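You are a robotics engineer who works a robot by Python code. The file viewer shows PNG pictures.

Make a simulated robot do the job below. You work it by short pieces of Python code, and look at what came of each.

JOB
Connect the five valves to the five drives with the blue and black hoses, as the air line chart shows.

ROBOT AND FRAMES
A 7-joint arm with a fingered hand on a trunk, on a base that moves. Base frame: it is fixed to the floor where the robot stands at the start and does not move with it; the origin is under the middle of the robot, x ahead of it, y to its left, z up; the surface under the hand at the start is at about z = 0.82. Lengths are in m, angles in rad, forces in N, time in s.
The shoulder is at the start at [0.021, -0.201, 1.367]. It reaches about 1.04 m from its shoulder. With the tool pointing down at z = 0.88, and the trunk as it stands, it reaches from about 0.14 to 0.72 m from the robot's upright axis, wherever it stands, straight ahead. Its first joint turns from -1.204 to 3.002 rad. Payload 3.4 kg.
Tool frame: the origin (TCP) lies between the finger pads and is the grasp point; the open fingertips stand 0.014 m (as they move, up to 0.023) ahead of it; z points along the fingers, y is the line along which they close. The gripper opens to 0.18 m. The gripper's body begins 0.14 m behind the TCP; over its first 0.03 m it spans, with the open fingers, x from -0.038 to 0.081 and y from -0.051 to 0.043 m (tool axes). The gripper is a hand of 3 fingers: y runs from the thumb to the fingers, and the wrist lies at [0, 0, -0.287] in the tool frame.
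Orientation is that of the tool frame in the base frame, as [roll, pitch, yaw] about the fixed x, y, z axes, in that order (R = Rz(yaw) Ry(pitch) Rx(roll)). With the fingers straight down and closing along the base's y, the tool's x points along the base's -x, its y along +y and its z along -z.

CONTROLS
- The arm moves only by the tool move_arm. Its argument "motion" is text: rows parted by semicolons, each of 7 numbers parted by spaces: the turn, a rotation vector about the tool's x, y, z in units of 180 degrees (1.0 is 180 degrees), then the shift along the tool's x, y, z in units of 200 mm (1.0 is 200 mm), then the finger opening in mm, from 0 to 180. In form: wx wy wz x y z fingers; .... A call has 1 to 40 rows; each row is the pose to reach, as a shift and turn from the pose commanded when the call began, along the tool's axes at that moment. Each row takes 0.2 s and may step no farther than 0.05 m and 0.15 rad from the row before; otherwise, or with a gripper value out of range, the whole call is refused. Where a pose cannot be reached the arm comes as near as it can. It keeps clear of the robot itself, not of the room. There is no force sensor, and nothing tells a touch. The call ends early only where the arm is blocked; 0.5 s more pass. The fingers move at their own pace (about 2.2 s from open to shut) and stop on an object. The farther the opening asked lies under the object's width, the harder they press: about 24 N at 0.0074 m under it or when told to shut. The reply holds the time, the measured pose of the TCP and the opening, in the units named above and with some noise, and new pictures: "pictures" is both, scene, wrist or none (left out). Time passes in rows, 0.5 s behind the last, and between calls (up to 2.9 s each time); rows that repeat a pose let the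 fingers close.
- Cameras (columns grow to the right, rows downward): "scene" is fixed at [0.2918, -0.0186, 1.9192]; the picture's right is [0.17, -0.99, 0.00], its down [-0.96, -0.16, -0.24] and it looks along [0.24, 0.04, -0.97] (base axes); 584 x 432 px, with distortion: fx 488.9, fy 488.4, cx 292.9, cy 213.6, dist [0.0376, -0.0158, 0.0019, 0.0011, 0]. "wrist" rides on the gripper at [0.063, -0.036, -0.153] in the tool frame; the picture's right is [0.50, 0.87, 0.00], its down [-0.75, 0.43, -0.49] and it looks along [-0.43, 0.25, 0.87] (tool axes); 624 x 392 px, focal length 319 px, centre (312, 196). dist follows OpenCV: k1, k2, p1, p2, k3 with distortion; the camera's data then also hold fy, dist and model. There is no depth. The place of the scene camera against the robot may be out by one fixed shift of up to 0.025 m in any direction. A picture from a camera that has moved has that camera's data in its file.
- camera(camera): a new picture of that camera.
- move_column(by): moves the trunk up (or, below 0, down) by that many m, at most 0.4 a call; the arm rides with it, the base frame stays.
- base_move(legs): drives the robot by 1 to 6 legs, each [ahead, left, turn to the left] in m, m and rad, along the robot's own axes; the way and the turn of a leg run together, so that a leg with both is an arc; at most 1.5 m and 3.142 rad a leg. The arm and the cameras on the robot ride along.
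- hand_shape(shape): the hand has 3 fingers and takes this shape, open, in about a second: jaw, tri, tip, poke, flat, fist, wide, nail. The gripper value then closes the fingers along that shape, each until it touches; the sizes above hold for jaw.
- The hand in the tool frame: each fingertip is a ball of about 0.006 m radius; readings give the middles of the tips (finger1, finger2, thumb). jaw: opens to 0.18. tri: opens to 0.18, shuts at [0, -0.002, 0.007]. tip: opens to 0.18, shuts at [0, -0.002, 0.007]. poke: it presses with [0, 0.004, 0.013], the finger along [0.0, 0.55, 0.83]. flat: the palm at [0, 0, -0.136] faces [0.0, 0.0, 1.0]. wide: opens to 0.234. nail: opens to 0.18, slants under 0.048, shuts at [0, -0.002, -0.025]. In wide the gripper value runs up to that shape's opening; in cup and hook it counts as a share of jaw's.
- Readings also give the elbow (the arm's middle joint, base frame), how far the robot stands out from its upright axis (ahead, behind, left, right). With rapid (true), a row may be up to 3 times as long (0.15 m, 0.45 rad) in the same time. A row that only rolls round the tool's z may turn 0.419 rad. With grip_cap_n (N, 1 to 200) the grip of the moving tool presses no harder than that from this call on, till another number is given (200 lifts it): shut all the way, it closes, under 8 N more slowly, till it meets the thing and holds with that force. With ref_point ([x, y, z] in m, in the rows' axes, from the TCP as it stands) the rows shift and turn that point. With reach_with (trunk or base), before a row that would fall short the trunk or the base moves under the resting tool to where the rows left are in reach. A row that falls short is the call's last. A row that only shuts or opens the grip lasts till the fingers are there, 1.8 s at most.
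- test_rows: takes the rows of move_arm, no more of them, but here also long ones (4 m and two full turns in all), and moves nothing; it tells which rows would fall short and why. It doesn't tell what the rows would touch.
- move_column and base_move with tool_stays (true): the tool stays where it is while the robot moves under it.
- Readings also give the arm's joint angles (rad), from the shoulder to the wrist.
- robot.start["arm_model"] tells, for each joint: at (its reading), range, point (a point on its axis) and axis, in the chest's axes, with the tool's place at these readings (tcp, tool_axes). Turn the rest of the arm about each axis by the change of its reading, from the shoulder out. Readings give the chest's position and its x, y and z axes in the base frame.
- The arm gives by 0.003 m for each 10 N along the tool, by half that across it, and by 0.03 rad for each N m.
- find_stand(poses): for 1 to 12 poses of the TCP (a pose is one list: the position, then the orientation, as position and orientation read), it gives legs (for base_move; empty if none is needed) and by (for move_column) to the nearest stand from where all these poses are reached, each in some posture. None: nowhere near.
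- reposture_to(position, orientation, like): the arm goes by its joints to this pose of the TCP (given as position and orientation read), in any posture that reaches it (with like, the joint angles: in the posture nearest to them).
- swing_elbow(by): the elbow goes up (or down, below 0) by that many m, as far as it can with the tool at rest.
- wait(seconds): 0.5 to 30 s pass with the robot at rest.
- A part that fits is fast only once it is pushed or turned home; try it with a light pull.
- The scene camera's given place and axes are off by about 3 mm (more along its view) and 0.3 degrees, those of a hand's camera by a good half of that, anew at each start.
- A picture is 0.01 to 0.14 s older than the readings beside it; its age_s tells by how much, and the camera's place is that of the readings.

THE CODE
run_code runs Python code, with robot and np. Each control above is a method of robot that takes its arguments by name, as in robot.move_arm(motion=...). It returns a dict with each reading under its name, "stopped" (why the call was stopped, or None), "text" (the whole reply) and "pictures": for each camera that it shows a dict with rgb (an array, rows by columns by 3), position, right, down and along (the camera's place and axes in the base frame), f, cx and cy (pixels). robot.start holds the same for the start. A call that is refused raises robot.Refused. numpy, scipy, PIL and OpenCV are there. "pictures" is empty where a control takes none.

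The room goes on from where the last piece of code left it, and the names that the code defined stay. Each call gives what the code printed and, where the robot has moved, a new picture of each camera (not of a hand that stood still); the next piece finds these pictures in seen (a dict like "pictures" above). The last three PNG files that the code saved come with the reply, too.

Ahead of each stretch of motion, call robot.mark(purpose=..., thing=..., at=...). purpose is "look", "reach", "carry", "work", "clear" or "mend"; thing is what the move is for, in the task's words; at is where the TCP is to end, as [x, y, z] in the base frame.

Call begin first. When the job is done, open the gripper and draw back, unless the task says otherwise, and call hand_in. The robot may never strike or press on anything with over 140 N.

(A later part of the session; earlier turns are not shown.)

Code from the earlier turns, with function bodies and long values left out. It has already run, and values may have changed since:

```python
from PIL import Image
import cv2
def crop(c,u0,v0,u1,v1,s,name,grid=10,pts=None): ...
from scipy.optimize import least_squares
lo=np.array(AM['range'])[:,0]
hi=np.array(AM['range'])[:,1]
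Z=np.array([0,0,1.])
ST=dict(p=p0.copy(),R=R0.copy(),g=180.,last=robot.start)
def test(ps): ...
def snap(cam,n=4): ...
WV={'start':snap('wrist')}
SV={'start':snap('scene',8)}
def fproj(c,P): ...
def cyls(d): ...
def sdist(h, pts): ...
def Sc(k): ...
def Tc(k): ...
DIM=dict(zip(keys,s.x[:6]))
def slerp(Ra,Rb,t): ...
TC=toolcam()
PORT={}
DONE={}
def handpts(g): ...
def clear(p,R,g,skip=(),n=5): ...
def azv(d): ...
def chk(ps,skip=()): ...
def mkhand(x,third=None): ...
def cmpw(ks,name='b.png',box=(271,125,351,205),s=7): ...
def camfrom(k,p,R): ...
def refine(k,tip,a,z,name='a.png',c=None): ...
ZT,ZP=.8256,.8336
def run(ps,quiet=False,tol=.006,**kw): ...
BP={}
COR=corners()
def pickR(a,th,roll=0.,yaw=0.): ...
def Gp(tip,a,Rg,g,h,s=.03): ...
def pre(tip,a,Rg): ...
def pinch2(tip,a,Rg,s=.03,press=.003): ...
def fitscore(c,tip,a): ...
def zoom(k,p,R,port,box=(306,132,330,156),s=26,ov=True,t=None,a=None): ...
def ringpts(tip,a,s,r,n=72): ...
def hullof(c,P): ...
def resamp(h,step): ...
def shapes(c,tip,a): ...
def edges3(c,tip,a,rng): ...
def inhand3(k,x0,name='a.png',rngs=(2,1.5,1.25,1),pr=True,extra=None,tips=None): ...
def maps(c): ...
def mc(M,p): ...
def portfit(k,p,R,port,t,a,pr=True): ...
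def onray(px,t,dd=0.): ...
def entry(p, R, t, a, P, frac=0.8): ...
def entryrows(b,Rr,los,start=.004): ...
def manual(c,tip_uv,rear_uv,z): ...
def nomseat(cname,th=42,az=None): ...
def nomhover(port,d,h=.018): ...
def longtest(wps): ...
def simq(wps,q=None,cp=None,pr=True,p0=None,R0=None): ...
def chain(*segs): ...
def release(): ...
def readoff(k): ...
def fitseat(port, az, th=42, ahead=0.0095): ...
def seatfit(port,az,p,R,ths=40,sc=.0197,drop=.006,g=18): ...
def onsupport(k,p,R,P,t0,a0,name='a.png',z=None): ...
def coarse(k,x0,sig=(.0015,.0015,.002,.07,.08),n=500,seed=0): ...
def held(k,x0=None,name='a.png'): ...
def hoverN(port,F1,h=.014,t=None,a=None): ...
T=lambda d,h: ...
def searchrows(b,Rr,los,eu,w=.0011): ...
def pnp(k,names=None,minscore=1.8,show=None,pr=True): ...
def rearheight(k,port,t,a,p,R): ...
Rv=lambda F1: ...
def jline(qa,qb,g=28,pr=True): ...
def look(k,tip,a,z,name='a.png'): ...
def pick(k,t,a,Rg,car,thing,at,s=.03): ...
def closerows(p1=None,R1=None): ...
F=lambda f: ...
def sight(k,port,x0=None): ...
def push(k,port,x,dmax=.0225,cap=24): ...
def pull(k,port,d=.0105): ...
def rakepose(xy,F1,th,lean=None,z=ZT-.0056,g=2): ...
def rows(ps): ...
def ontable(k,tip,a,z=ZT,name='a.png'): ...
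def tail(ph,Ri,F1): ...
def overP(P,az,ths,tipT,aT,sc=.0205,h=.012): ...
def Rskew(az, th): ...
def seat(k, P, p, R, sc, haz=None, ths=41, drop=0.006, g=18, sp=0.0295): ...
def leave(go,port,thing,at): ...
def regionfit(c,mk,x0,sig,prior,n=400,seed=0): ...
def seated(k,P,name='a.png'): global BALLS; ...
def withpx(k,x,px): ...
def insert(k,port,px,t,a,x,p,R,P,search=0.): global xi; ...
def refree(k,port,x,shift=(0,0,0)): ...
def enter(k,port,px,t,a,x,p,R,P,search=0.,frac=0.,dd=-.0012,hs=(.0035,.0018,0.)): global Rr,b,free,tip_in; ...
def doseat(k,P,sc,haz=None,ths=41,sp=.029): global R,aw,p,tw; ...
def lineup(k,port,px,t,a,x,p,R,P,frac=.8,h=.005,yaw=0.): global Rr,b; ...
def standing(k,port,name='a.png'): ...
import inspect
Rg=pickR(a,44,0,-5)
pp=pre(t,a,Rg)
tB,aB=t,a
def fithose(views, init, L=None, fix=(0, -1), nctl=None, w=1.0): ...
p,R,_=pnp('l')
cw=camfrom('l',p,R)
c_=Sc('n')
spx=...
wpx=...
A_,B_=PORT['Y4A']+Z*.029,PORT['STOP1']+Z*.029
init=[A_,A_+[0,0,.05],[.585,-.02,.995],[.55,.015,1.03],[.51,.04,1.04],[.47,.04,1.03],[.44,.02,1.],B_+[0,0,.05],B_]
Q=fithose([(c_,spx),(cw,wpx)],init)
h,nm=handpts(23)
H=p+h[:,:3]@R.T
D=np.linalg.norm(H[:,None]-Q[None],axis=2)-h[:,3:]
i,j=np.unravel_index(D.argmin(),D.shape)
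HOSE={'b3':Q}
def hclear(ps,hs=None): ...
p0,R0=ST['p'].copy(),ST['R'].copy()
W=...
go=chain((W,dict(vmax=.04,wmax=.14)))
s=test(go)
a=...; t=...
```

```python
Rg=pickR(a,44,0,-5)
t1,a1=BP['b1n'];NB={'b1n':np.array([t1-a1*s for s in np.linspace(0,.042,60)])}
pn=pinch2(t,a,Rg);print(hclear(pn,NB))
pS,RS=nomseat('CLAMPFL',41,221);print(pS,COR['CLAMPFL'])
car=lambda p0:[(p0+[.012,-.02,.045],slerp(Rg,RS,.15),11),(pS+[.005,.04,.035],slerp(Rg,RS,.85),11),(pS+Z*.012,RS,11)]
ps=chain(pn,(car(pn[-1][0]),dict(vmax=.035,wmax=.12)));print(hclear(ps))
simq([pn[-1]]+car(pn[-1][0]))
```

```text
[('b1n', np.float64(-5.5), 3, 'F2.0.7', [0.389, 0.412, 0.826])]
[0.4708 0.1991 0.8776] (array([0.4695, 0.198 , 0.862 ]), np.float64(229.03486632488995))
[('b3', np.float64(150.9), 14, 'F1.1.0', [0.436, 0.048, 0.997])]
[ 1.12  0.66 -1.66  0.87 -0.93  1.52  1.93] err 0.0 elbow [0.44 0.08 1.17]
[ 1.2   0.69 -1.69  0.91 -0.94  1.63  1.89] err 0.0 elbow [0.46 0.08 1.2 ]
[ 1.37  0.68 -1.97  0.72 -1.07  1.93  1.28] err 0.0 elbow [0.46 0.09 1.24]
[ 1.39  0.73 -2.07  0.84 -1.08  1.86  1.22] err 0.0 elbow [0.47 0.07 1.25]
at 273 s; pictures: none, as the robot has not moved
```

```python
t1,a1=look('b2',t1,a1,ZT,name='a.png')
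def plugclear(ps,t1,a1):
    S=np.linspace(0,.042,43);Q=t1-np.outer(S,a1);rad=np.where(S<.0135,.0024,np.where(S<.037,.0056,.0033));best=(9,)
    for n,(p,R,g) in enumerate(ps):
        h,nm=handpts(g);H=p+h[:,:3]@R.T;H[:,2]+=max(0,.826-H[:,2].min())
        D=np.linalg.norm(H[:,None]-Q[None],axis=2)-h[:,3:]-rad;i,j=np.unravel_index(D.argmin(),D.shape)
        if D.min()<best[0]: best=(D.min(),n,nm[i],j)
    return (round(best[0]*1e3,1),)+best[1:]
for th in(44,48,52):
  for roll in(-12,-6,0,6,12):
    print(th,roll,[plugclear(pinch2(t,a,pickR(a,th,roll,yaw))[1:4],t1,a1) for yaw in(-20,-12,-5,5)])
```

```text
edges [[2, 71, 30]] rms 0.33
plug [0.3853 0.4121 0.8256] [-0.9827 -0.1854  0.    ] moved mm [0.3 0.8] deg -0.5
44 -12 [(np.float64(-5.0), 0, 'F2.1.0', np.int64(23)), (np.float64(-6.7), 2, 'F2.1.0', np.int64(19)), (np.float64(-5.7), 2, 'F2.0.8', np.int64(14)), (np.float64(-4.4), 2, 'F2.0.7', np.int64(0))]
44 -6 [(np.float64(-2.7), 0, 'F2.0.8', np.int64(17)), (np.float64(-4.6), 1, 'F2.0.8', np.int64(14)), (np.float64(-3.9), 2, 'F2.0.8', np.int64(14)), (np.float64(-2.8), 2, 'F2.0.7', np.int64(0))]
44 0 [(np.float64(-0.5), 1, 'F2.0.8', np.int64(16)), (np.float64(-2.4), 1, 'F2.0.8', np.int64(14)), (np.float64(-2.1), 2, 'F2.0.8', np.int64(14)), (np.float64(-1.3), 2, 'F2.0.7', np.int64(0))]
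44 6 [(np.float64(3.8), 0, 'F2.0.7', np.int64(14)), (np.float64(2.4), 2, 'F2.0.8', np.int64(14)), (np.float64(2.3), 2, 'F2.0.8', np.int64(14)), (np.float64(2.9), 2, 'F2.0.7', np.int64(0))]
44 12 [(np.float64(8.3), 1, 'F2.0.7', np.int64(14)), (np.float64(7.1), 2, 'F2.0.8', np.int64(14)), (np.float64(6.7), 2, 'F2.0.8', np.int64(14)), (np.float64(6.6), 2, 'F2.0.5', np.int64(0))]
48 -12 [(np.float64(-3.6), 0, 'F2.0.8', np.int64(17)), (np.float64(-5.1), 2, 'F2.0.8', np.int64(14)), (np.float64(-4.0), 2, 'F2.0.8', np.int64(14)), (np.float64(-3.0), 2, 'F2.0.7', np.int64(0))]
48 -6 [(np.float64(-1.5), 0, 'F2.0.8', np.int64(16)), (np.float64(-2.9), 1, 'F2.0.8', np.int64(14)), (np.float64(-2.2), 2, 'F2.0.8', np.int64(14)), (np.float64(-1.4), 2, 'F2.0.7', np.int64(0))]
48 0 [(np.float64(0.8), 1, 'F2.0.8', np.int64(16)), (np.float64(-0.7), 1, 'F2.0.8', np.int64(14)), (np.float64(-0.3), 1, 'F2.0.5', np.int64(0)), (np.float64(0.1), 2, 'F2.0.7', np.int64(0))]
48 6 [(np.float64(5.0), 0, 'F2.0.7', np.int64(14)), (np.float64(4.1), 2, 'F2.0.8', np.int64(14)), (np.float64(3.8), 0, 'F2.0.5', np.int64(0)), (np.float64(4.1), 2, 'F2.0.5', np.int64(0))]
48 12 [(np.float64(9.2), 0, 'F2.0.3', np.int64(0)), (np.float64(8.3), 0, 'F2.0.3', np.int64(0)), (np.float64(7.8), 2, 'F2.0.5', np.int64(0)), (np.float64(7.6), 2, 'F2.0.5', np.int64(0))]
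52 -12 [(np.float64(-2.5), 0, 'F2.0.8', np.int64(16)), (np.float64(-3.5), 2, 'F2.0.8', np.int64(14)), (np.float64(-2.2), 0, 'F2.0.5', np.int64(0)), (np.float64(-1.6), 2, 'F2.0.7', np.int64(0))]
52 -6 [(np.float64(-0.2), 0, 'F2.0.7', np.int64(14)), (np.float64(-1.3), 2, 'F2.0.8', np.int64(14)), (np.float64(-0.9), 0, 'F2.0.5', np.int64(0)), (np.float64(-0.0), 2, 'F2.0.7', np.int64(0))]
52 0 [(np.float64(1.9), 0, 'F2.0.7', np.int64(14)), (np.float64(1.0), 2, 'F2.0.8', np.int64(14)), (np.float64(0.6), 1, 'F2.0.5', np.int64(0)), (np.float64(1.5), 2, 'F2.0.7', np.int64(0))]
52 6 [(np.float64(6.2), 0, 'F2.0.7', np.int64(14)), (np.float64(5.4), 0, 'F2.0.3', np.int64(0)), (np.float64(4.8), 0, 'F2.0.5', np.int64(0)), (np.float64(5.2), 2, 'F2.0.5', np.int64(0))]
52 12 [(np.float64(9.7), 0, 'F2.0.3', np.int64(0)), (np.float64(8.9), 0, 'F2.0.3', np.int64(0)), (np.float64(8.8), 2, 'F2.0.5', np.int64(0)), (np.float64(8.7), 2, 'F2.0.5', np.int64(0))]
at 273 s; pictures: a.png
```

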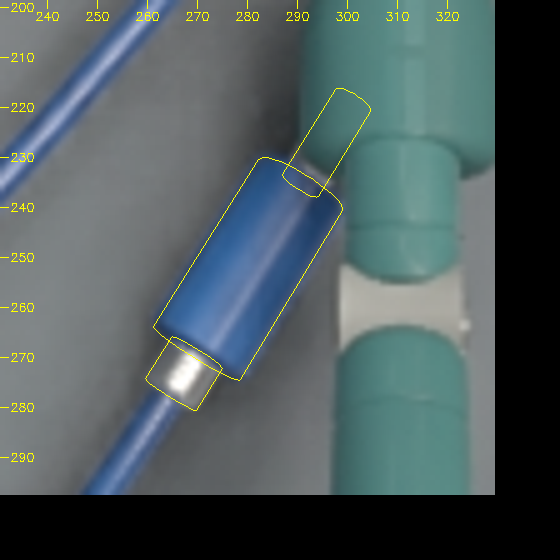

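```python
Rg=pickR(a,46,5,-6);print(plugclear(pinch2(t,a,Rg),t1,a1))
robot.mark(purpose='reach',thing='near plug of the fourth blue hose',at=pinch2(t,a,Rg)[-1][0].tolist())
out=pick('b2',t,a,Rg,car,'near plug of the fourth blue hose',pS,s=.030)
if out: tipT,aT,xh,p,R=out;print(np.round(xh,4),np.degrees(xh[3:]))
```

```text
(np.float64(2.4), 3, 'F2.0.8', np.int64(14))
17 every row is in reach (13.6, 'CLAMP', 'T.0.0', 7)
t 275.0 pos [0.3701 0.3799 0.8358] err mm [ 0.1 -0.8  4. ] rot [ 5.8  0.8 -1. ] w 0.0173 q [ 1.1   0.74 -1.62  1.02 -0.95  1.41  1.94] 
tips [[6.7, 5.2, 5.1], [-11.1, 7.2, 7.3], [-0.4, -10.3, 4.6]] chest z 1.3174
score 24.6 edges [[0, 25, 24]] rms 0.65
centre [-4.  -1.  10.6] tip [14.5  8.8 27.7] a [0.682  0.3639 0.6344] theta 50.6 ball dist [12.1, 10.7, 10.6] s [21.0, 31.0, 31.8] pinch above axis 2.4
t 277.7 pos [0.4701 0.1991 0.8897] err mm [-0.7  0.   0.1] rot [-3.5  1.7  0.3] w 0.0112 q [ 1.29  0.76 -1.8   0.86 -1.26  1.94  1.28] 
tips [[5.9, 2.7, 5.7], [-11.3, 7.1, 7.9], [0.5, -10.4, 5.7]] chest z 1.3183
score 49.0 edges [[0, 32, 29]] rms 0.36
centre [-4.3 -1.5 10.2] tip [14.1  6.4 28.3] a [0.6823 0.2946 0.6691] theta 47.8 ball dist [10.7, 10.7, 10.8] s [21.8, 30.8, 29.4] pinch above axis 1.8
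rings ['CLAMP2'] res 0.1 vs cmd [-0.5 -2.1 -0.3] [-3.3  1.6  0.9]
[-0.0043 -0.0015  0.0102 -0.0863  0.8344] [-4.9456 47.8072]
at 278 s; pictures: scene, wrist, b.png
```

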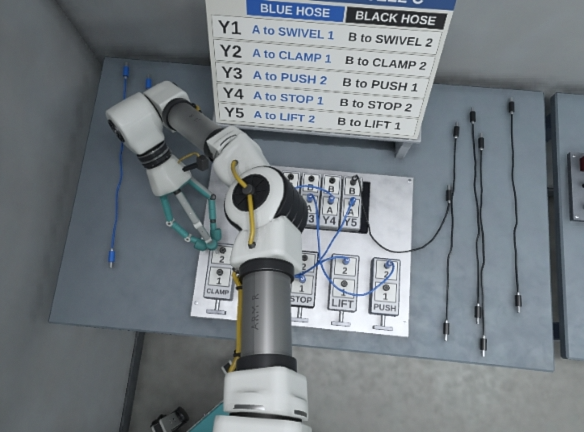

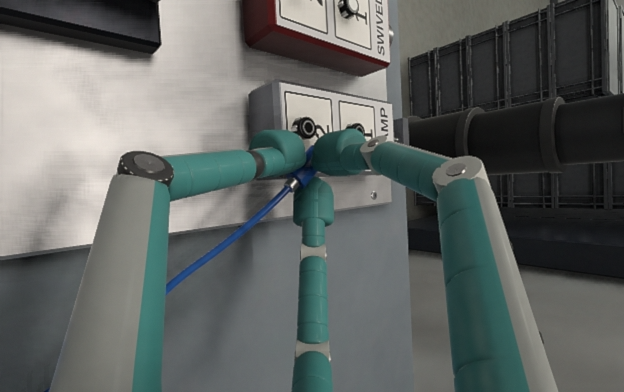

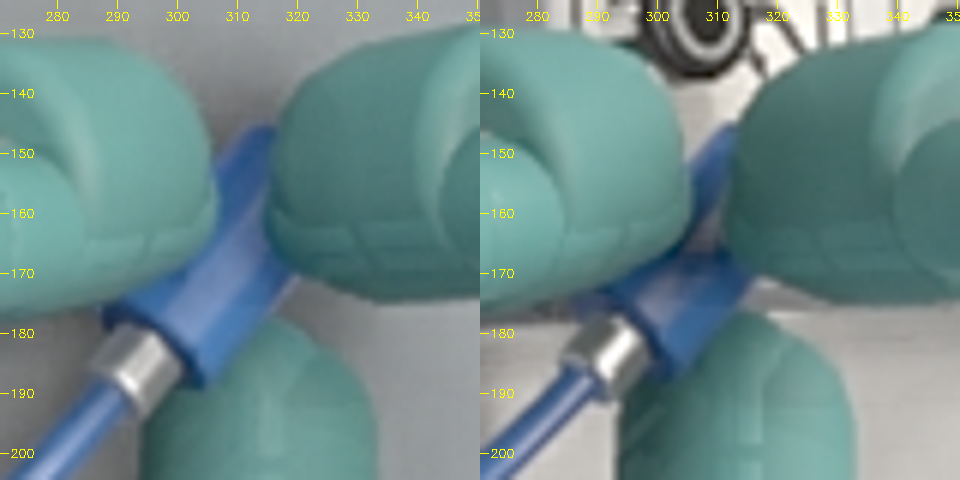

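```python
ok=doseat('b2',COR['CLAMPFL'][0],.028)
```

```text
hand az -138.9 plug [-0.69 -0.72  0.11] pinch s 30.1 back -2.1
every row is in reach [(4.7, 'CLAMP', 'T.0.0'), (9.5, 'fCLAMP2', 'F1.0.0'), (28.1, 'plate', 'T.0.3')]
t 279.2 pos [0.4733 0.2009 0.8723] err mm [1.2 0.5 1.5] rot [-0.4  5.5 -0.5] w 0.0213 q [ 1.26  0.73 -1.8   0.8  -1.26  1.93  1.24] 
tips [[11.5, 7.0, 6.4], [-15.1, 9.1, 7.0], [0.0, -16.0, 6.2]] chest z 1.3183
rings ['CLAMP1', 'CLAMP2'] res 0.1 vs cmd [ 0.5 -0.8  2.1] [-0.5  4.6 -0. ]
score 45.0 az -134.8 hand az -139.1 pitch -2.1 support s,left [30.2  1.2] balls s,left,up [[20.5, 0.9, 11.4], [34.9, -13.2, -6.1], [33.1, 16.0, -5.2]]
at 279 s; pictures: scene, wrist, a.png
```

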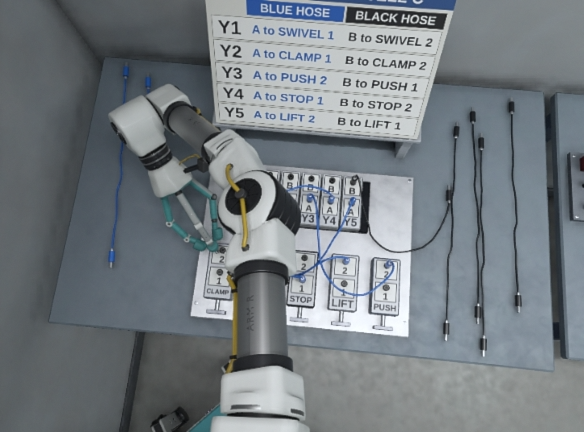

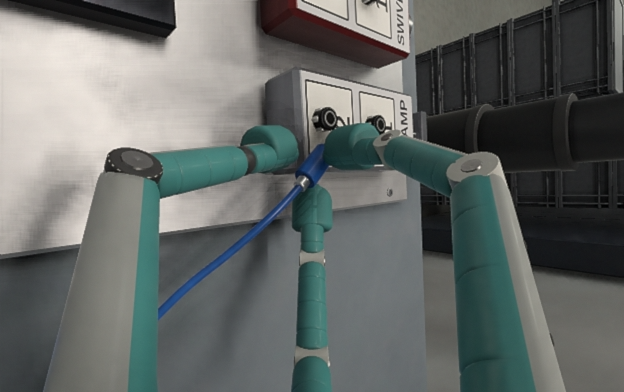

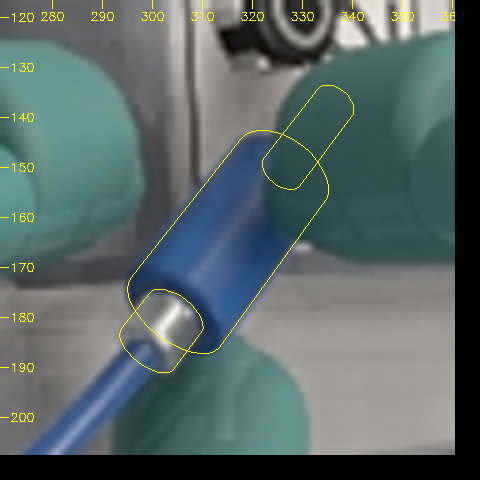

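```python
XH=np.r_[.001,0,.007,-.04,np.radians(11)];tN,aN=mkhand(XH)
print(np.round(lo,2),np.round(hi,2))
p0,R0=ST['p'].copy(),ST['R'].copy()
for F1 in(221,240,260,280,300,335):
    ph,Ri=hoverN('CLAMP1',F1,.013)
    W=[(p0+[-.012,-.005,.045],slerp(R0,Ri,.35),0),(ph+[.003,0,.015],slerp(R0,Ri,.92),0),(ph,Ri,0),(ph-Z*.035,Ri,0)]
    q,w=simq(W,pr=False);print(F1,np.round(q,2),round(w,2),longtest(W)[:60])
```

```text
[-1.15 -0.4  -2.57  0.03 -2.86 -2.01 -3.  ] [2.97 2.57 2.57 2.51 2.86 2.01 3.  ]
221 [ 1.41  1.5  -1.84  2.2  -1.99  1.08  2.  ] 0.2 every row is in reach /4
240 [ 1.4   1.53 -1.83  2.16 -1.9   1.02  1.57] 0.2 every row is in reach /4
260 [ 1.39  1.54 -1.83  2.11 -1.79  0.99  1.11] 0.19 every row is in reach /4
280 [ 1.4   1.53 -1.85  2.05 -1.68  1.    0.67] 0.16 every row is in reach /4
300 [ 1.41  1.5  -1.85  1.99 -1.6   1.05  0.27] 0.16 every row is in reach /4
335 [ 1.44  1.41 -1.87  1.91 -1.54  1.16 -0.35] 0.13 every row is in reach /5
at 279 s; pictures: scene, wrist
```

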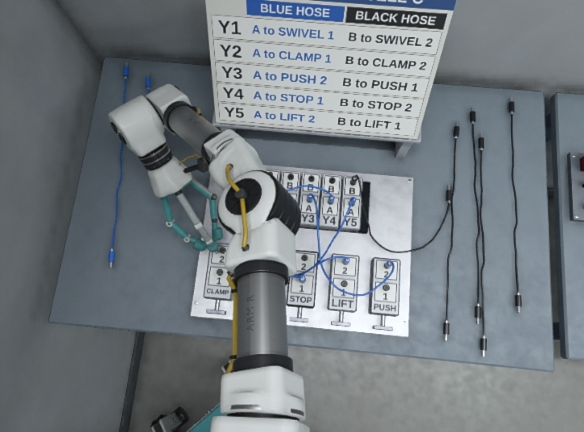

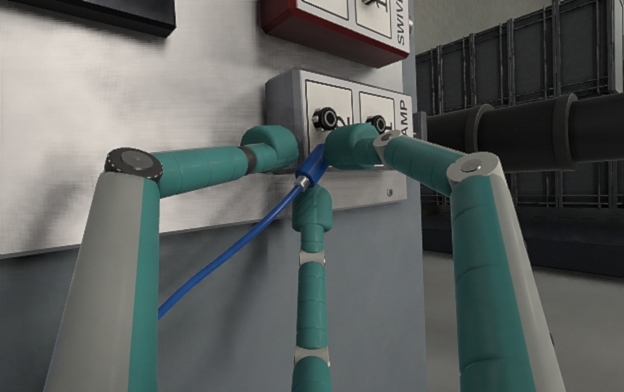

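```python
ph,Ri=hoverN('CLAMP1',235,.013);ph=ph-[-.0005,-.001,0]
W=[(p0+[-.012,-.005,.04],slerp(R0,Ri,.35),0),(ph+[.003,0,.012],slerp(R0,Ri,.92),0),(ph,Ri,0)]
ps=chain(closerows(),(W,dict(vmax=.035,wmax=.12)));s=test(ps);print(len(ps),s[:60],chk(ps[4:]),hclear(ps))
print([np.round((q+R_@tN)[2],3) for q,R_,g in ps])
if s.startswith('every'):
    robot.mark(purpose='carry',thing='blue plug to CLAMP 1',at=ph.tolist())
    run(ps,grip_cap_n=12);t,a,x,p,R,P=sight('h','CLAMP1')
```

```text
15 every row is in reach
fingertips at the last pose, as now be (12.8, 'CLAMP', 'T.0.0', 0) [('b3', np.float64(30.1), 14, 'cam', [0.464, 0.052, 1.029])]
[np.float64(0.853), np.float64(0.854), np.float64(0.857), np.float64(0.866), np.float64(0.869), np.float64(0.874), np.float64(0.879), np.float64(0.884), np.float64(0.885), np.float64(0.887), np.float64(0.889), np.float64(0.892), np.float64(0.893), np.float64(0.889), np.float64(0.883)]
t 283.0 pos [0.4076 0.1665 0.918 ] err mm [-1.7  1.1  0.5] rot [-1.   2.3 -1.3] w 0.0132 q [ 1.35  1.54 -1.69  2.22 -1.88  1.13  1.68] 
tips [[10.3, 4.4, 7.3], [-7.7, 3.3, 6.1], [0.5, -10.1, 5.7]] chest z 1.3222
h n [8, 33, 37, 16] res [0.07, 0.18, -0.06, 0.01] rms 0.65 tip [ 6.8  3.8 32.6] a [0.192 0.121 0.974] th 13.1 ball [9.0, 9.6, 10.5] s [23.9, 28.6, 29.1]
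score 34.8 tip px [322.  143.1]
rings ['CLAMP1', 'CLAMP2'] res 0.1 vs cmd [-1.1 -1.   0.4] [-1.4  2.5 -0.4]
ring points 29 port shift mm [-0.04  0.08]
tip-port [-2.9 -0.9 14. ] axis [-0.063 -0.003 -0.998] port px [319.9 132.2]
at 283 s; pictures: scene, wrist, a.png
```

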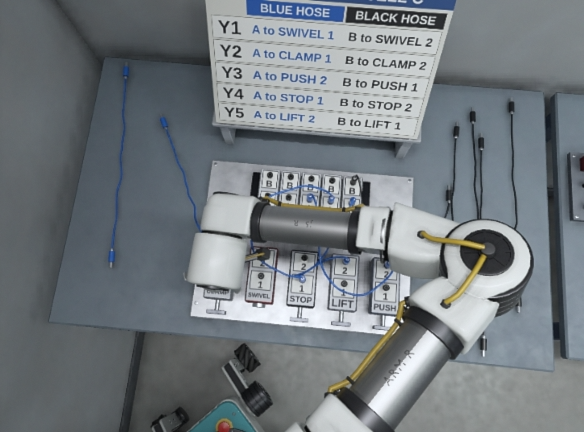

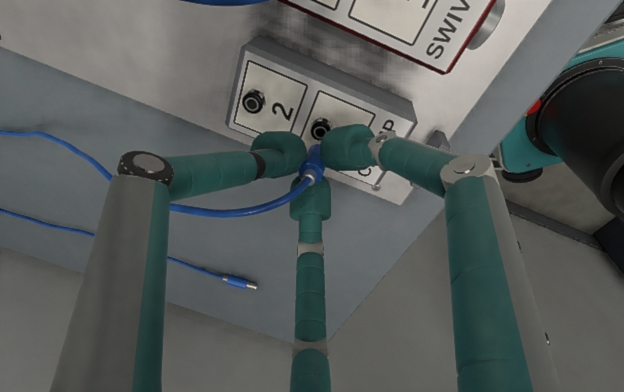

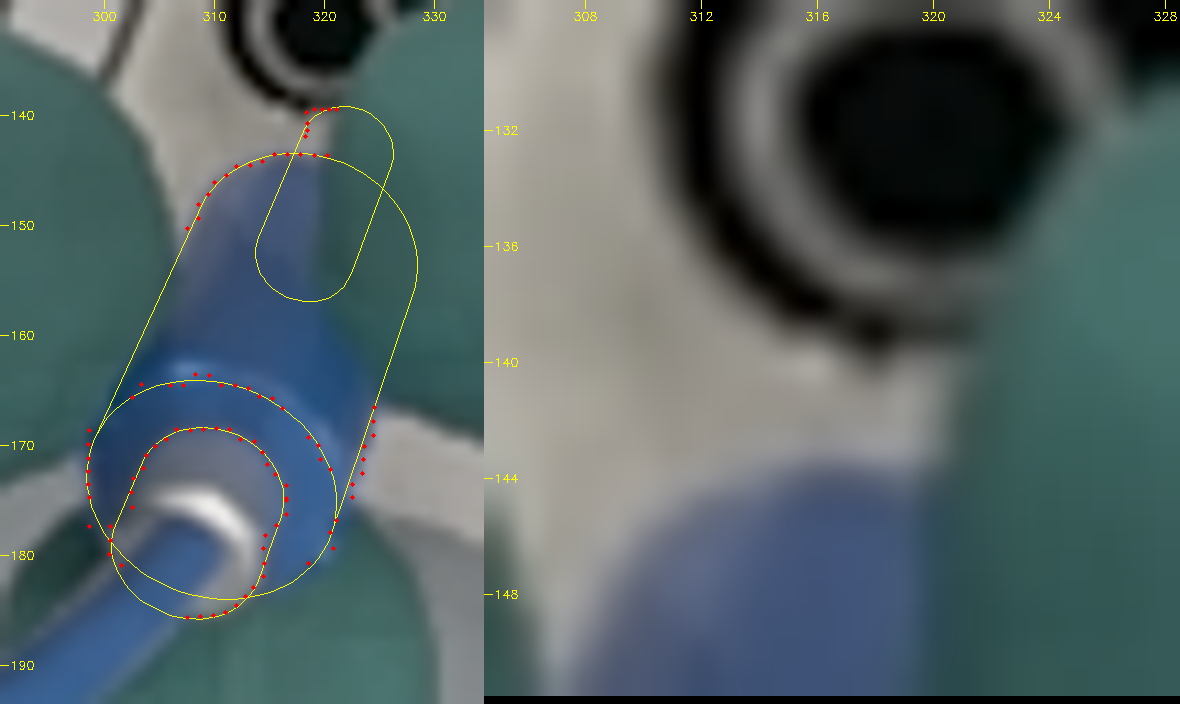

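```python
t,a,x,p,R,P=lineup('h2','CLAMP1',np.array([322.,143.2]),t,a,x,p,R,P)
```

```text
t 284.0 pos [0.4118 0.1641 0.9079] err mm [1.  0.  0.4] rot [ 2.4  2.2 -0.9] w 0.0132 q [ 1.33  1.54 -1.7   2.25 -1.97  1.11  1.74] 
tips [[11.2, 5.3, 6.0], [-7.7, 3.3, 6.1], [0.5, -10.1, 5.7]] chest z 1.3222
h2 n [13, 26, 12, 10] res [0.03, 0.1, -0.28, 0.01] rms 0.7 tip [ 8.4  1.8 29.2] a [0.257 0.068 0.964] th 14.9 ball [10.0, 10.1, 10.3] s [21.4, 26.3, 25.5]
score 35.4 tip px [320.7 141.4]
rings ['CLAMP2'] res 0.1 vs cmd [-0.4 -1.2  0.6] [ 2.6  3.2 -1.3]
ring points 0
tip-port [ 2.4 -4.4  7.3] axis [ 0.033 -0.067 -0.997] port px [323.  143.4]
at 284 s; pictures: scene, wrist, a.png
```

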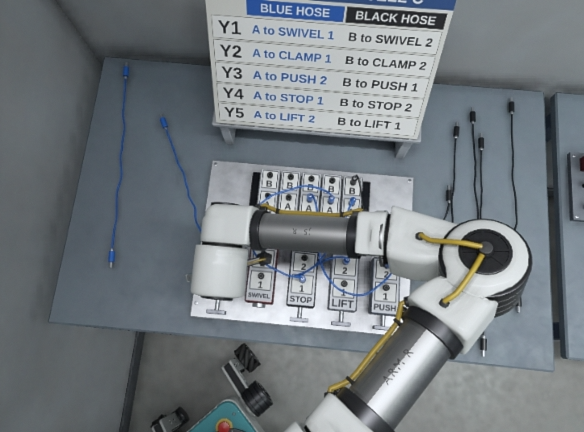

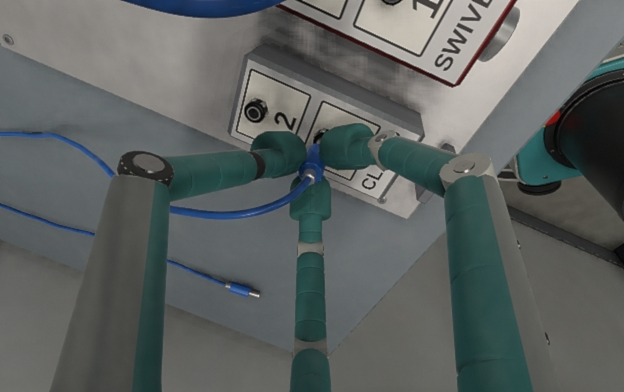

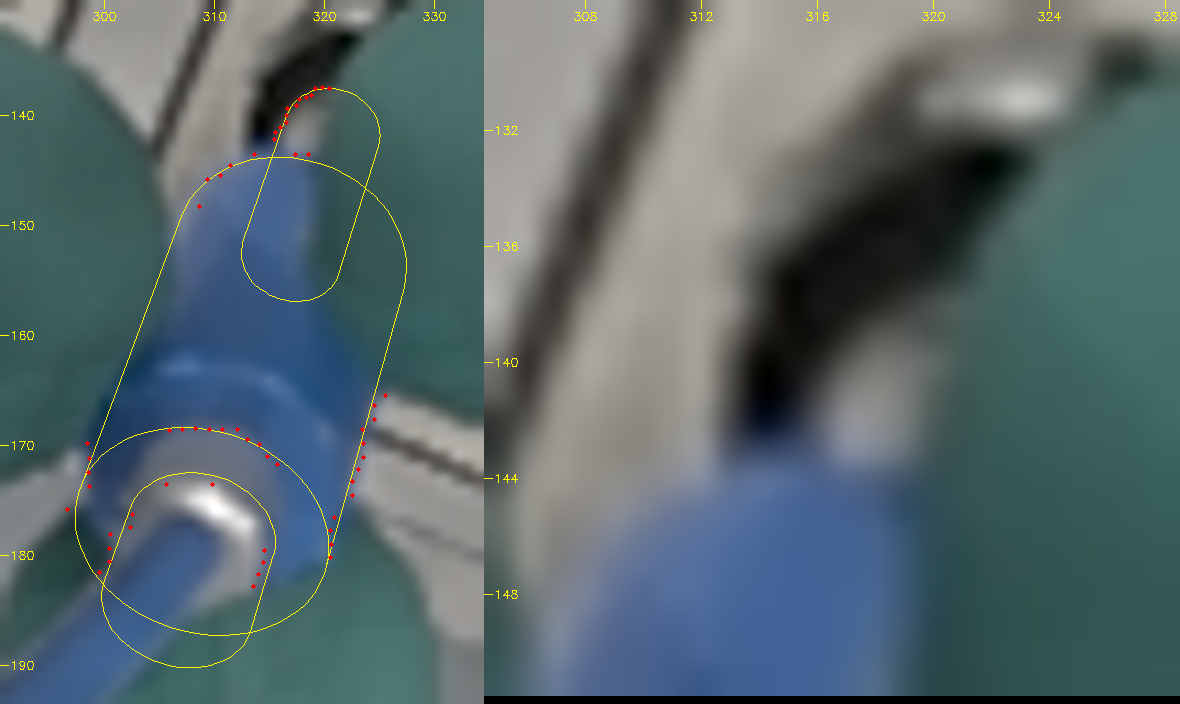

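```python
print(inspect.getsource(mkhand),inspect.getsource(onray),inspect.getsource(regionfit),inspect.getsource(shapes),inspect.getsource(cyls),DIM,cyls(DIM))
cmpw(['h','h2'],box=(290,128,334,194),s=14)
```

```text
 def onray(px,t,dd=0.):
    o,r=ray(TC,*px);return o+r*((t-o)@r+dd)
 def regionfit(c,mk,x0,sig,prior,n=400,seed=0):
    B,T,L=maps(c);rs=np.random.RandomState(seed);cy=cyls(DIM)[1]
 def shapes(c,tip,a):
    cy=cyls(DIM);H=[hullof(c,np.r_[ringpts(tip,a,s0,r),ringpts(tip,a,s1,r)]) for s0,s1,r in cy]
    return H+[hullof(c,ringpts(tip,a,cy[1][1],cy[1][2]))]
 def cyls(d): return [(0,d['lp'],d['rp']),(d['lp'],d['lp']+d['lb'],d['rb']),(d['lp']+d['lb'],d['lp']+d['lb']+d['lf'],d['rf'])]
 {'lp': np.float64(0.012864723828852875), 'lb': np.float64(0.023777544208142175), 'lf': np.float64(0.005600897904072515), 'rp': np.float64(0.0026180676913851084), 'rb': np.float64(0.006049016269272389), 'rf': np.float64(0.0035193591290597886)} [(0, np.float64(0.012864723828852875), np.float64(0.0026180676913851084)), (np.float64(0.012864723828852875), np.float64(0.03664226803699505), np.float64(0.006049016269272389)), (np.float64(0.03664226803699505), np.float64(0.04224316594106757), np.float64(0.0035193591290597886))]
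at 284 s; pictures: b.png
```

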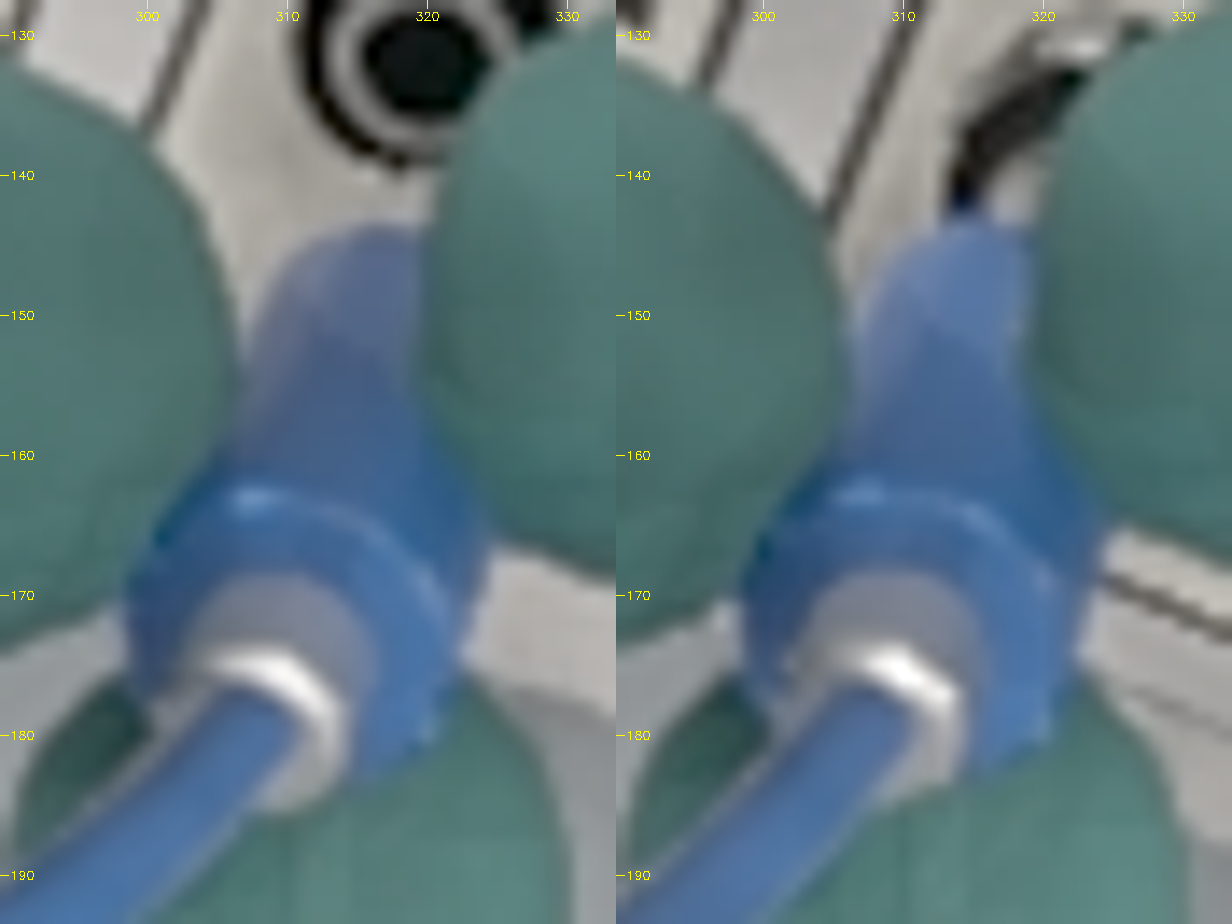

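```python
def bodyfit(k,x0,body,rear,nut=(),pin=(),name='a.png'):
    c=Tc(k);tp=WV[k]['tips']
    def f(x):
        tip,a=mkhand(x);H=shapes(c,tip,a);ds=np.array([np.linalg.norm(np.cross(t-tip,a)) for t in tp])
        return np.concatenate([(ds-ds.mean())/.0006]+[sdist(h,np.array(q,float))/.4 for h,q in zip(H,(pin,body,nut,rear)) if len(q)])
    s=least_squares(f,x0,loss='soft_l1',x_scale=[.001,.001,.001,.03,.03]);x=s.x;tip,a=mkhand(x)
    print('rms',np.sqrt(np.mean(s.fun**2)).round(2),'tip',np.round(tip*1e3,1),'a',np.round(a,3),'px',fproj(TC,tip)[0].round(1),'ball',[float(round(np.linalg.norm(np.cross(t-tip,a))*1e3,1)) for t in tp],'s',[float(round((tip-t)@a*1e3,1)) for t in tp])
    box=(291,130,335,194);sc=11;im=crop(np.clip((WV[k]['f32']/255)**.7*285,0,255).astype(np.uint8),*box,sc,None)
    for h in shapes(c,tip,a): cv2.polylines(im,[np.round((h-box[:2]+.5)*sc).astype(np.int32)],True,(255,255,0),1)
    if name: Image.fromarray(im).save(name)
    return tip,a,x
t,a,x=bodyfit('h2',np.r_[.0016,.0005,.0063,0,.23],[(318,143.3),(316,143.1),(313,143.8),(310,145.8),(308,149),(306.3,153),(298.8,167.5),(324.2,165.5),(322.9,172),(321.6,177),(317,182.3),(314,183.4),(298.3,170),(298.7,175)],[(308,162.9),(312,163.4),(316,165.6),(319,168.7),(320.5,172),(304,163.8)],nut=[(309,168.2),(313,169.6),(305,169.2),(315.6,174),(314.6,180)])
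print('tip-port',np.round((p+R@t-P)*1e3,1),R@a)
im=zoom('h2',p,R,'CLAMP1',box=(305,126,333,154),s=25,t=t,a=a);Image.fromarray(im).save('b.png')
```

```text
rms 0.83 tip [ 6.9  3.3 31.4] a [0.174 0.122 0.977] px [321.5 143.3] ball [10.0, 10.5, 10.3] s [23.8, 27.2, 27.9]
tip-port [ 1.2 -2.4  5.3] [-0.013   0.0214 -0.9997]
at 284 s; pictures: a.png, b.png
```

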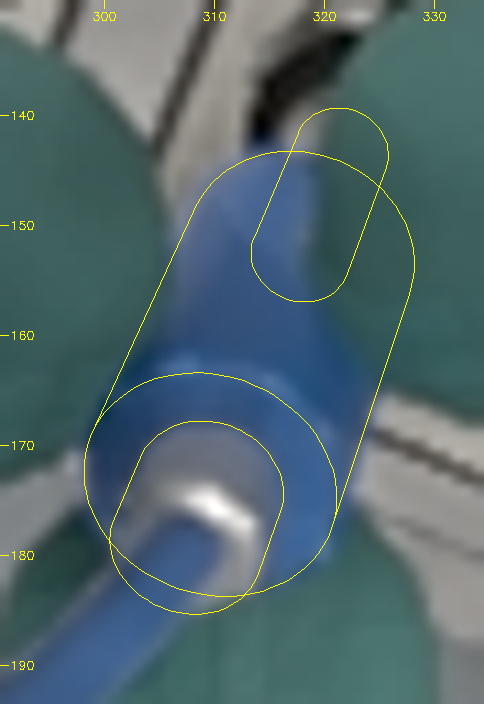

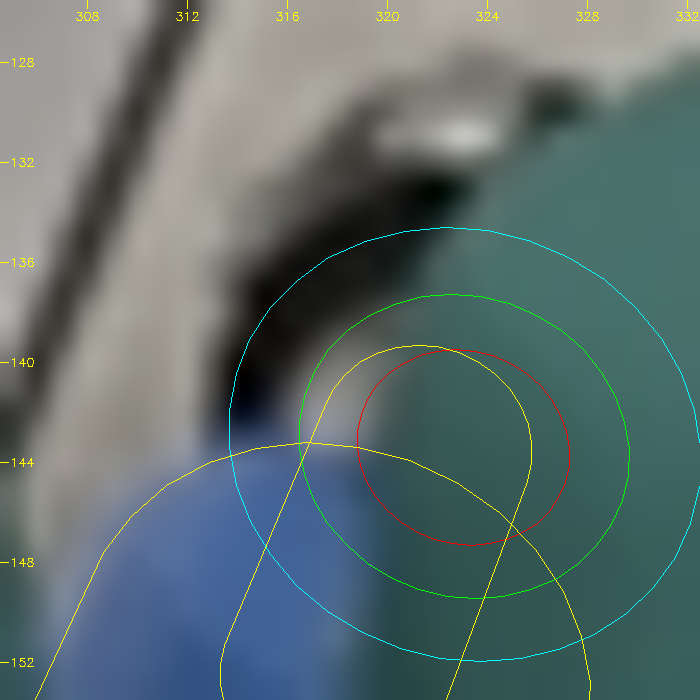

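```python
ok=insert('c1','CLAMP1',np.array([321.8,143.3]),t,a,x,p,R,P,search=.0007)
```

```text
t 285.6 pos [0.4099 0.168  0.8977] err mm [0.3 0.9 1.6] rot [ 2.3  0.3 -1.3] w 0.0132 q [ 1.31  1.52 -1.71  2.24 -1.99  1.09  1.76] 
tips [[10.4, 4.4, 7.3], [-7.5, 3.0, 5.7], [0.5, -10.1, 5.7]] chest z 1.3223
ic1 n [3, 26, 36, 18] res [0.09, 0.11, -0.11, -0.01] rms 0.55 tip [ 7.5  2.5 32.3] a [0.219 0.104 0.97 ] th 14.0 ball [9.4, 9.5, 9.7] s [23.4, 29.0, 28.6]
score 37.3 tip px [320.8 141.3]
give mm [-0.  -0.3  1.2] plug moved in hand [ 0.6 -0.8  0.9] tip-port [ 1.  -0.1 -5.8]
ic1 rear disc px [308.2 174.2] depth of pin mm 4.8 miss 1.0
t 286.8 pos [0.4086 0.1675 0.8876] err mm [-1.   0.4  9. ] rot [ 4.2 -0.9 -1.5] w 0.0146 q [ 1.29  1.5  -1.72  2.22 -2.02  1.07  1.77] 
tips [[8.8, 4.2, 4.4], [-6.5, 0.8, 4.5], [0.3, -9.0, 5.3]] chest z 1.3229
jc1 n [3, 28, 34, 12] res [-0.07, 0.3, -0.08, 0.15] rms 0.61 tip [ 9.1  2.1 29.5] a [0.27  0.093 0.958] th 16.3 ball [7.8, 8.4, 8.8] s [23.9, 28.3, 26.6]
score 32.4 tip px [321.7 140.4]
give mm [-0.6  0.   7.5] tip-port [  0.5  -1.9 -14.5]
jc1 rear disc px [307.9 176.6] depth of pin mm 13.3 miss 0.2
pull: give mm [-0.2 -0.4 -2.7]
at 288 s; pictures: scene, wrist, a.png, b.png
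```

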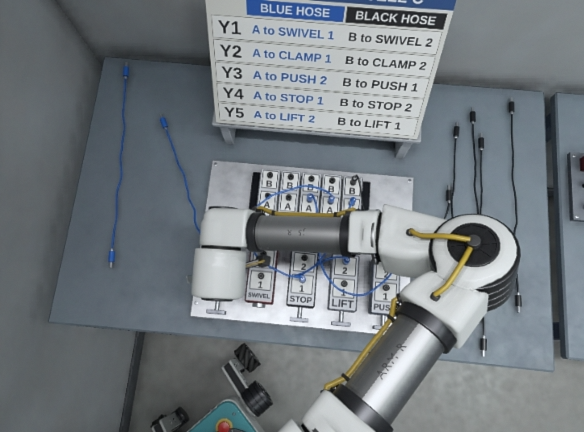

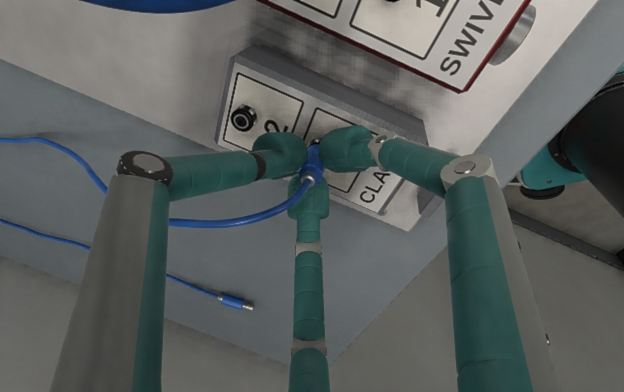

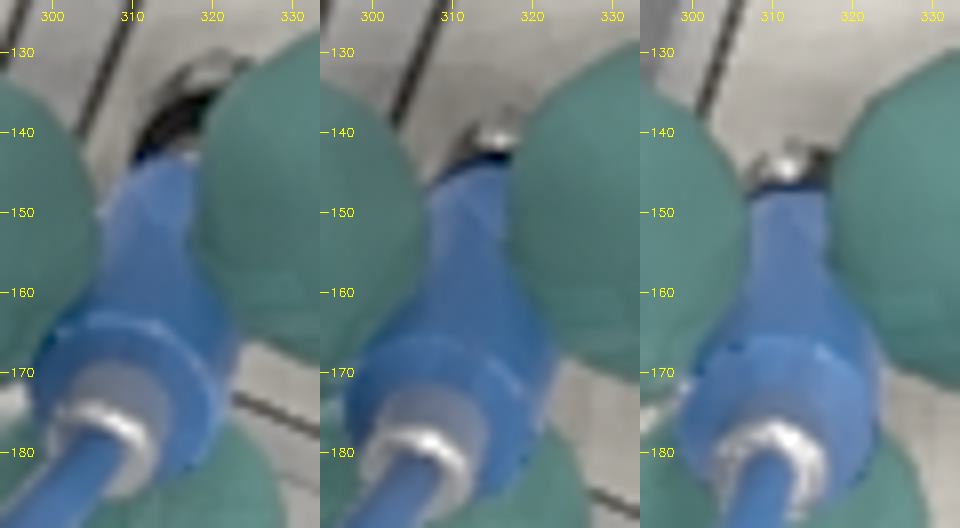

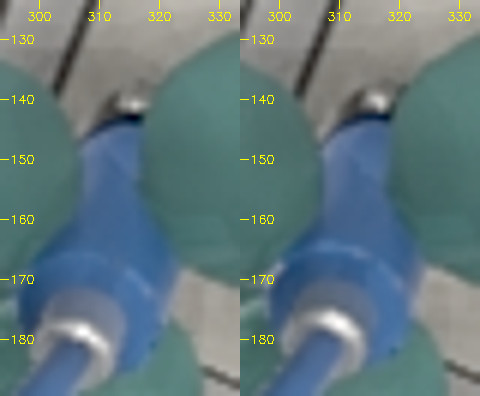

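```python
DONE['CLAMP1']='blue'
SV['n']=snap('scene',6);crop(SV['n'],140,100,200,160,12,'b.png')
t,a=manual(Sc('n'),(161.5,115),(166,131),ZT);t,a=refine('n',t,a,ZT,c=Sc('n'));print(np.degrees(np.arctan2(a[1],a[0])))
```

```text
edges [[1, 16, 7]] rms 0.38
plug [0.7623 0.3868 0.8256] [0.8546 0.5193 0.    ] moved mm [2.9 1.7] deg 4.1
31.285580267252325
at 288 s; pictures: b.png, a.png
```

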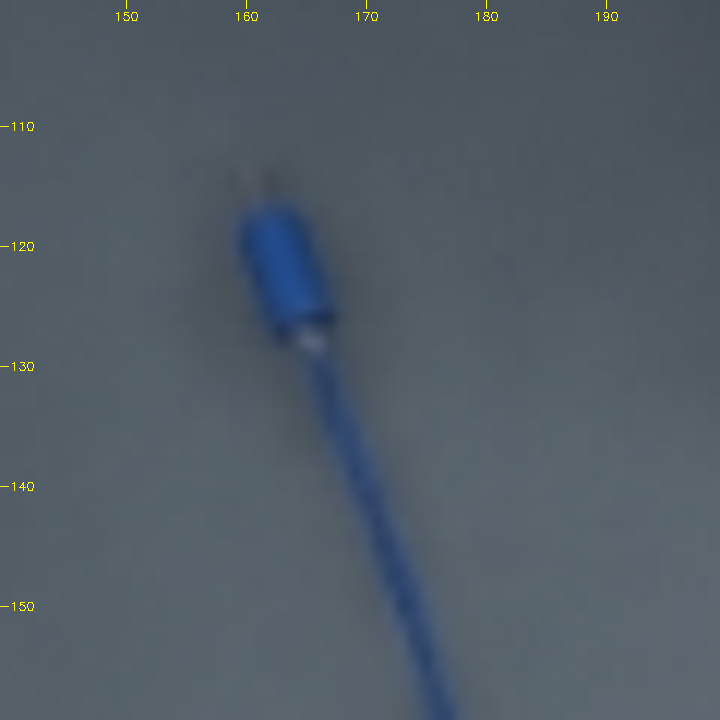

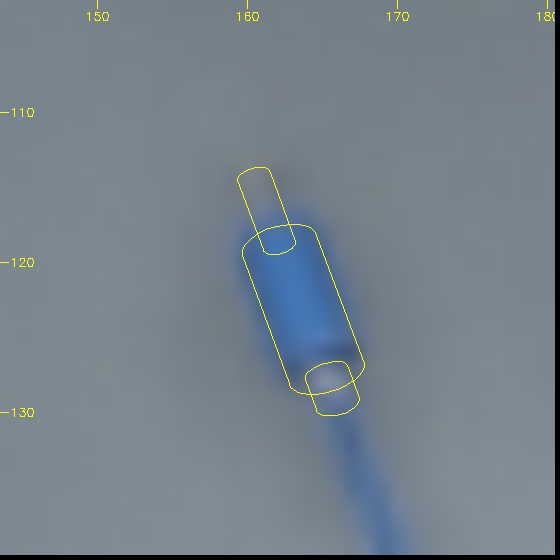

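```python
tB,aB=t+a*.001,a;Rg=pickR(a,44,0,-5);pp=pre(tB,a,Rg);p0,R0=ST['p'].copy(),ST['R'].copy()
W=[(p0+[0,.002,.09],R0,28),(np.array([.50,.25,1.01]),pickR(azv(305),75),26),(np.array([.63,.32,.96]),pickR(azv(5),58),26),(pp+[-.02,-.012,.04],Rg,26),(pp,Rg,26)]
simq(W);go=chain(release(),(W,dict(vmax=.04,wmax=.14)));s=test(go);print(s[:60],len(go),chk(go[4:]),hclear(go))
if s.startswith('every') and chk(go[4:])[0]>5:
    leave(go,'CLAMP1','far plug of the fourth blue hose',pp);WV['b2f']=snap('wrist');t,a=look('b2f',tB,aB,ZT)
```

```text
[ 1.42  1.59 -1.57  2.28 -1.81  1.26  1.67] err 0.0 elbow [ 0.4  -0.23  1.32]
[ 1.6   1.05 -1.67  1.73 -1.73  1.71  0.4 ] err 0.0 elbow [ 0.48 -0.04  1.32]
[ 1.64  1.01 -1.87  1.66 -2.14  1.28 -0.52] err 0.0 elbow [ 0.48 -0.03  1.33]
[ 1.48  1.02 -1.92  1.53 -2.51  0.82 -0.63] err 0.0 elbow [ 0.48 -0.03  1.29]
[ 1.4   0.93 -1.91  1.37 -2.52  0.73 -0.63] err 0.0 elbow [ 0.48 -0.    1.27]
every row is in reach
fingertips at the last pose, as now be 28 (19.1, 'table', 'T.0.3', 23) [('b3', np.float64(16.3), 0, 'cam', [0.452, 0.052, 1.018])]
t 294.6 pos [0.7306 0.3666 0.854 ] err mm [ 0.3 -0.6  0.3] rot [0.6 5.  3.6] w 0.0264 q [ 1.41  0.95 -1.89  1.4  -2.53  0.76 -0.63] 
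tips [[16.3, 10.5, 7.0], [-16.5, 9.1, 8.0], [-0.8, -20.2, 7.0]] chest z 1.3193
edges [[22, 51, 23]] rms 0.4
plug [0.764  0.3897 0.8256] [0.8626 0.5059 0.    ] moved mm [0.7 2.7] deg -0.9
at 295 s; pictures: scene, wrist, a.png
```

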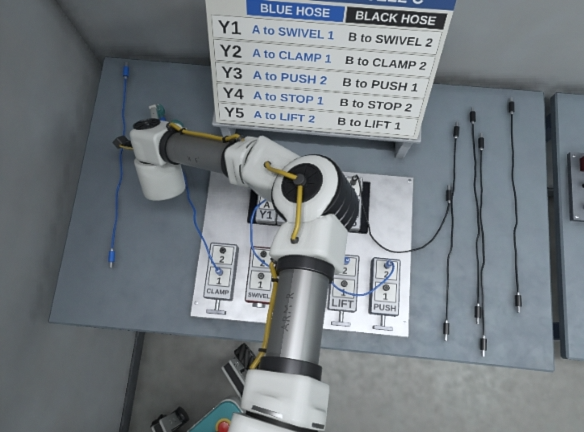

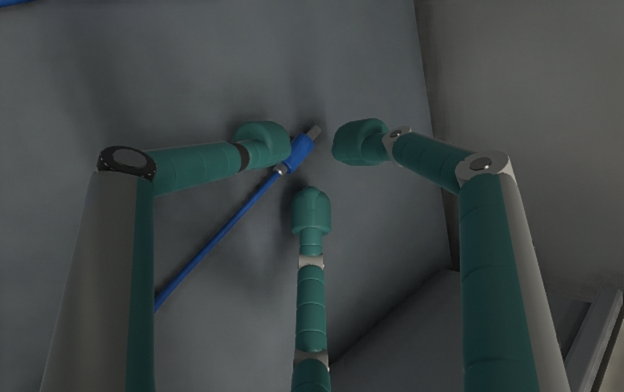

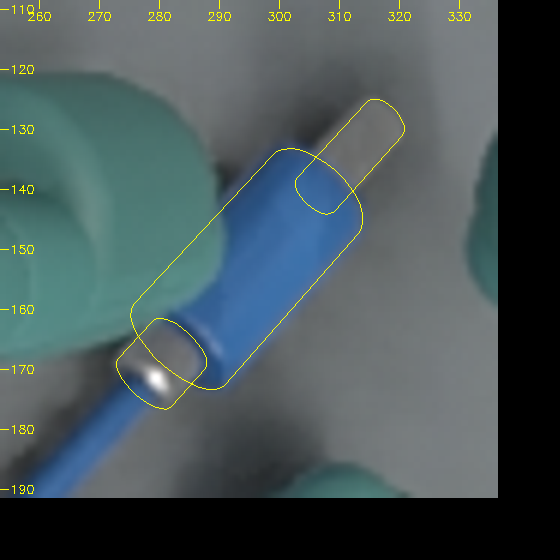

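```python
SV['m']=snap('scene',6)
Image.fromarray(np.hstack([crop(SV['n'],220,160,360,310,5,None),crop(SV['m'],220,160,360,310,5,None)])).save('a.png')
Image.fromarray(np.vstack([crop(WV[k],100,0,400,100,4,None,grid=20) for k in('h','h2')])).save('b.png')
for port in('Y1A','Y1B','Y2A','Y2B'):
  for az in(10,20,30,45):
    pS,RS=fitseat(port,az,41);W=[(Gp(t,a,Rg,16,0),Rg,11),(np.array([.68,.25,.91]),slerp(Rg,RS,.5),11),(pS+Z*.02,RS,11),(pS-Z*.007,RS,21)];q,w=simq(W,pr=False);print(port,az,np.round(q,2),round(w,2),clear(pS-Z*.007,RS,21,n=2))
```

```text
Y1A 10 [ 1.29  1.56 -1.92  2.27 -2.86  1.22 -0.19] 0.0 [(0.2, 'valves', 'T.0.0'), (3.2, 'fY1A', 'T.0.0')]
Y1A 20 [ 1.37  1.67 -2.01  2.27 -2.86  1.   -0.33] 0.0 [(0.2, 'valves', 'T.0.0'), (3.3, 'fY1A', 'T.0.0')]
Y1A 30 [ 1.69  1.85 -2.27  2.21 -2.86  0.72 -0.65] 0.0 [(0.2, 'valves', 'T.0.0'), (1.4, 'fY2A', 'F2.0.5')]
Y1A 45 [ 1.56  1.91 -2.15  2.05 -2.7   0.31 -1.09] 0.16 [(-3.4, 'fY2A', 'F2.0.7'), (0.2, 'valves', 'T.0.0')]
Y1B 10 [ 1.32  1.55 -1.9   2.14 -2.86  1.1  -0.26] 0.0 [(0.2, 'valves', 'T.0.0'), (0.9, 'fY2A', 'F2.1.0')]
Y1B 20 [ 1.36  1.65 -1.95  2.13 -2.86  0.88 -0.4 ] 0.0 [(0.2, 'valves', 'T.0.0'), (3.3, 'fY1B', 'T.0.0')]
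Y1B 30 [ 1.51  1.75 -2.08  2.08 -2.86  0.63 -0.62] 0.0 [(-3.9, 'plugY3A', 'F2.2.0'), (0.2, 'valves', 'T.0.0')]
Y1B 45 [ 1.46  1.81 -2.05  1.9  -2.56  0.22 -1.16] 0.26 [(-3.4, 'fY1A', 'T.0.7'), (-3.4, 'fY2B', 'F2.0.7')]
Y2A 10 [ 1.32  1.69 -1.98  2.29 -2.86  1.12 -0.22] 0.0 [(0.2, 'valves', 'T.0.0'), (3.2, 'fY2A', 'T.0.0')]
Y2A 20 [ 1.68  1.89 -2.27  2.25 -2.86  0.86 -0.54] 0.0 [(0.2, 'valves', 'T.0.0'), (3.3, 'fY2A', 'T.0.0')]
Y2A 30 [ 1.71  2.01 -2.26  2.17 -2.86  0.58 -0.86] 0.0 [(0.2, 'valves', 'T.0.0'), (1.4, 'fY3A', 'F2.0.5')]
Y2A 45 [ 1.45  1.98 -2.1   1.99 -2.56  0.16 -1.26] 0.23 [(-8.4, 'plugY3A', 'F2.0.7'), (-3.4, 'fY3A', 'F2.0.7')]
Y2B 10 [ 1.33  1.67 -1.94  2.15 -2.86  1.01 -0.29] 0.0 [(-10.5, 'plugY3A', 'F2.1.3'), (0.2, 'valves', 'T.0.0')]
Y2B 20 [ 1.5   1.79 -2.09  2.12 -2.86  0.77 -0.49] 0.0 [(-3.6, 'plugY3A', 'F2.1.3'), (0.2, 'valves', 'T.0.0')]
Y2B 30 [ 1.58  1.88 -2.14  2.04 -2.84  0.51 -0.78] 0.03 [(-3.9, 'plugY4A', 'F2.2.0'), (0.2, 'valves', 'T.0.0')]
Y2B 45 [ 1.31  1.87 -1.98  1.83 -2.35  0.07 -1.38] 0.26 [(-3.4, 'fY2A', 'T.0.7'), (-3.4, 'fY3B', 'F2.0.7')]
at 295 s; pictures: a.png, b.png
```

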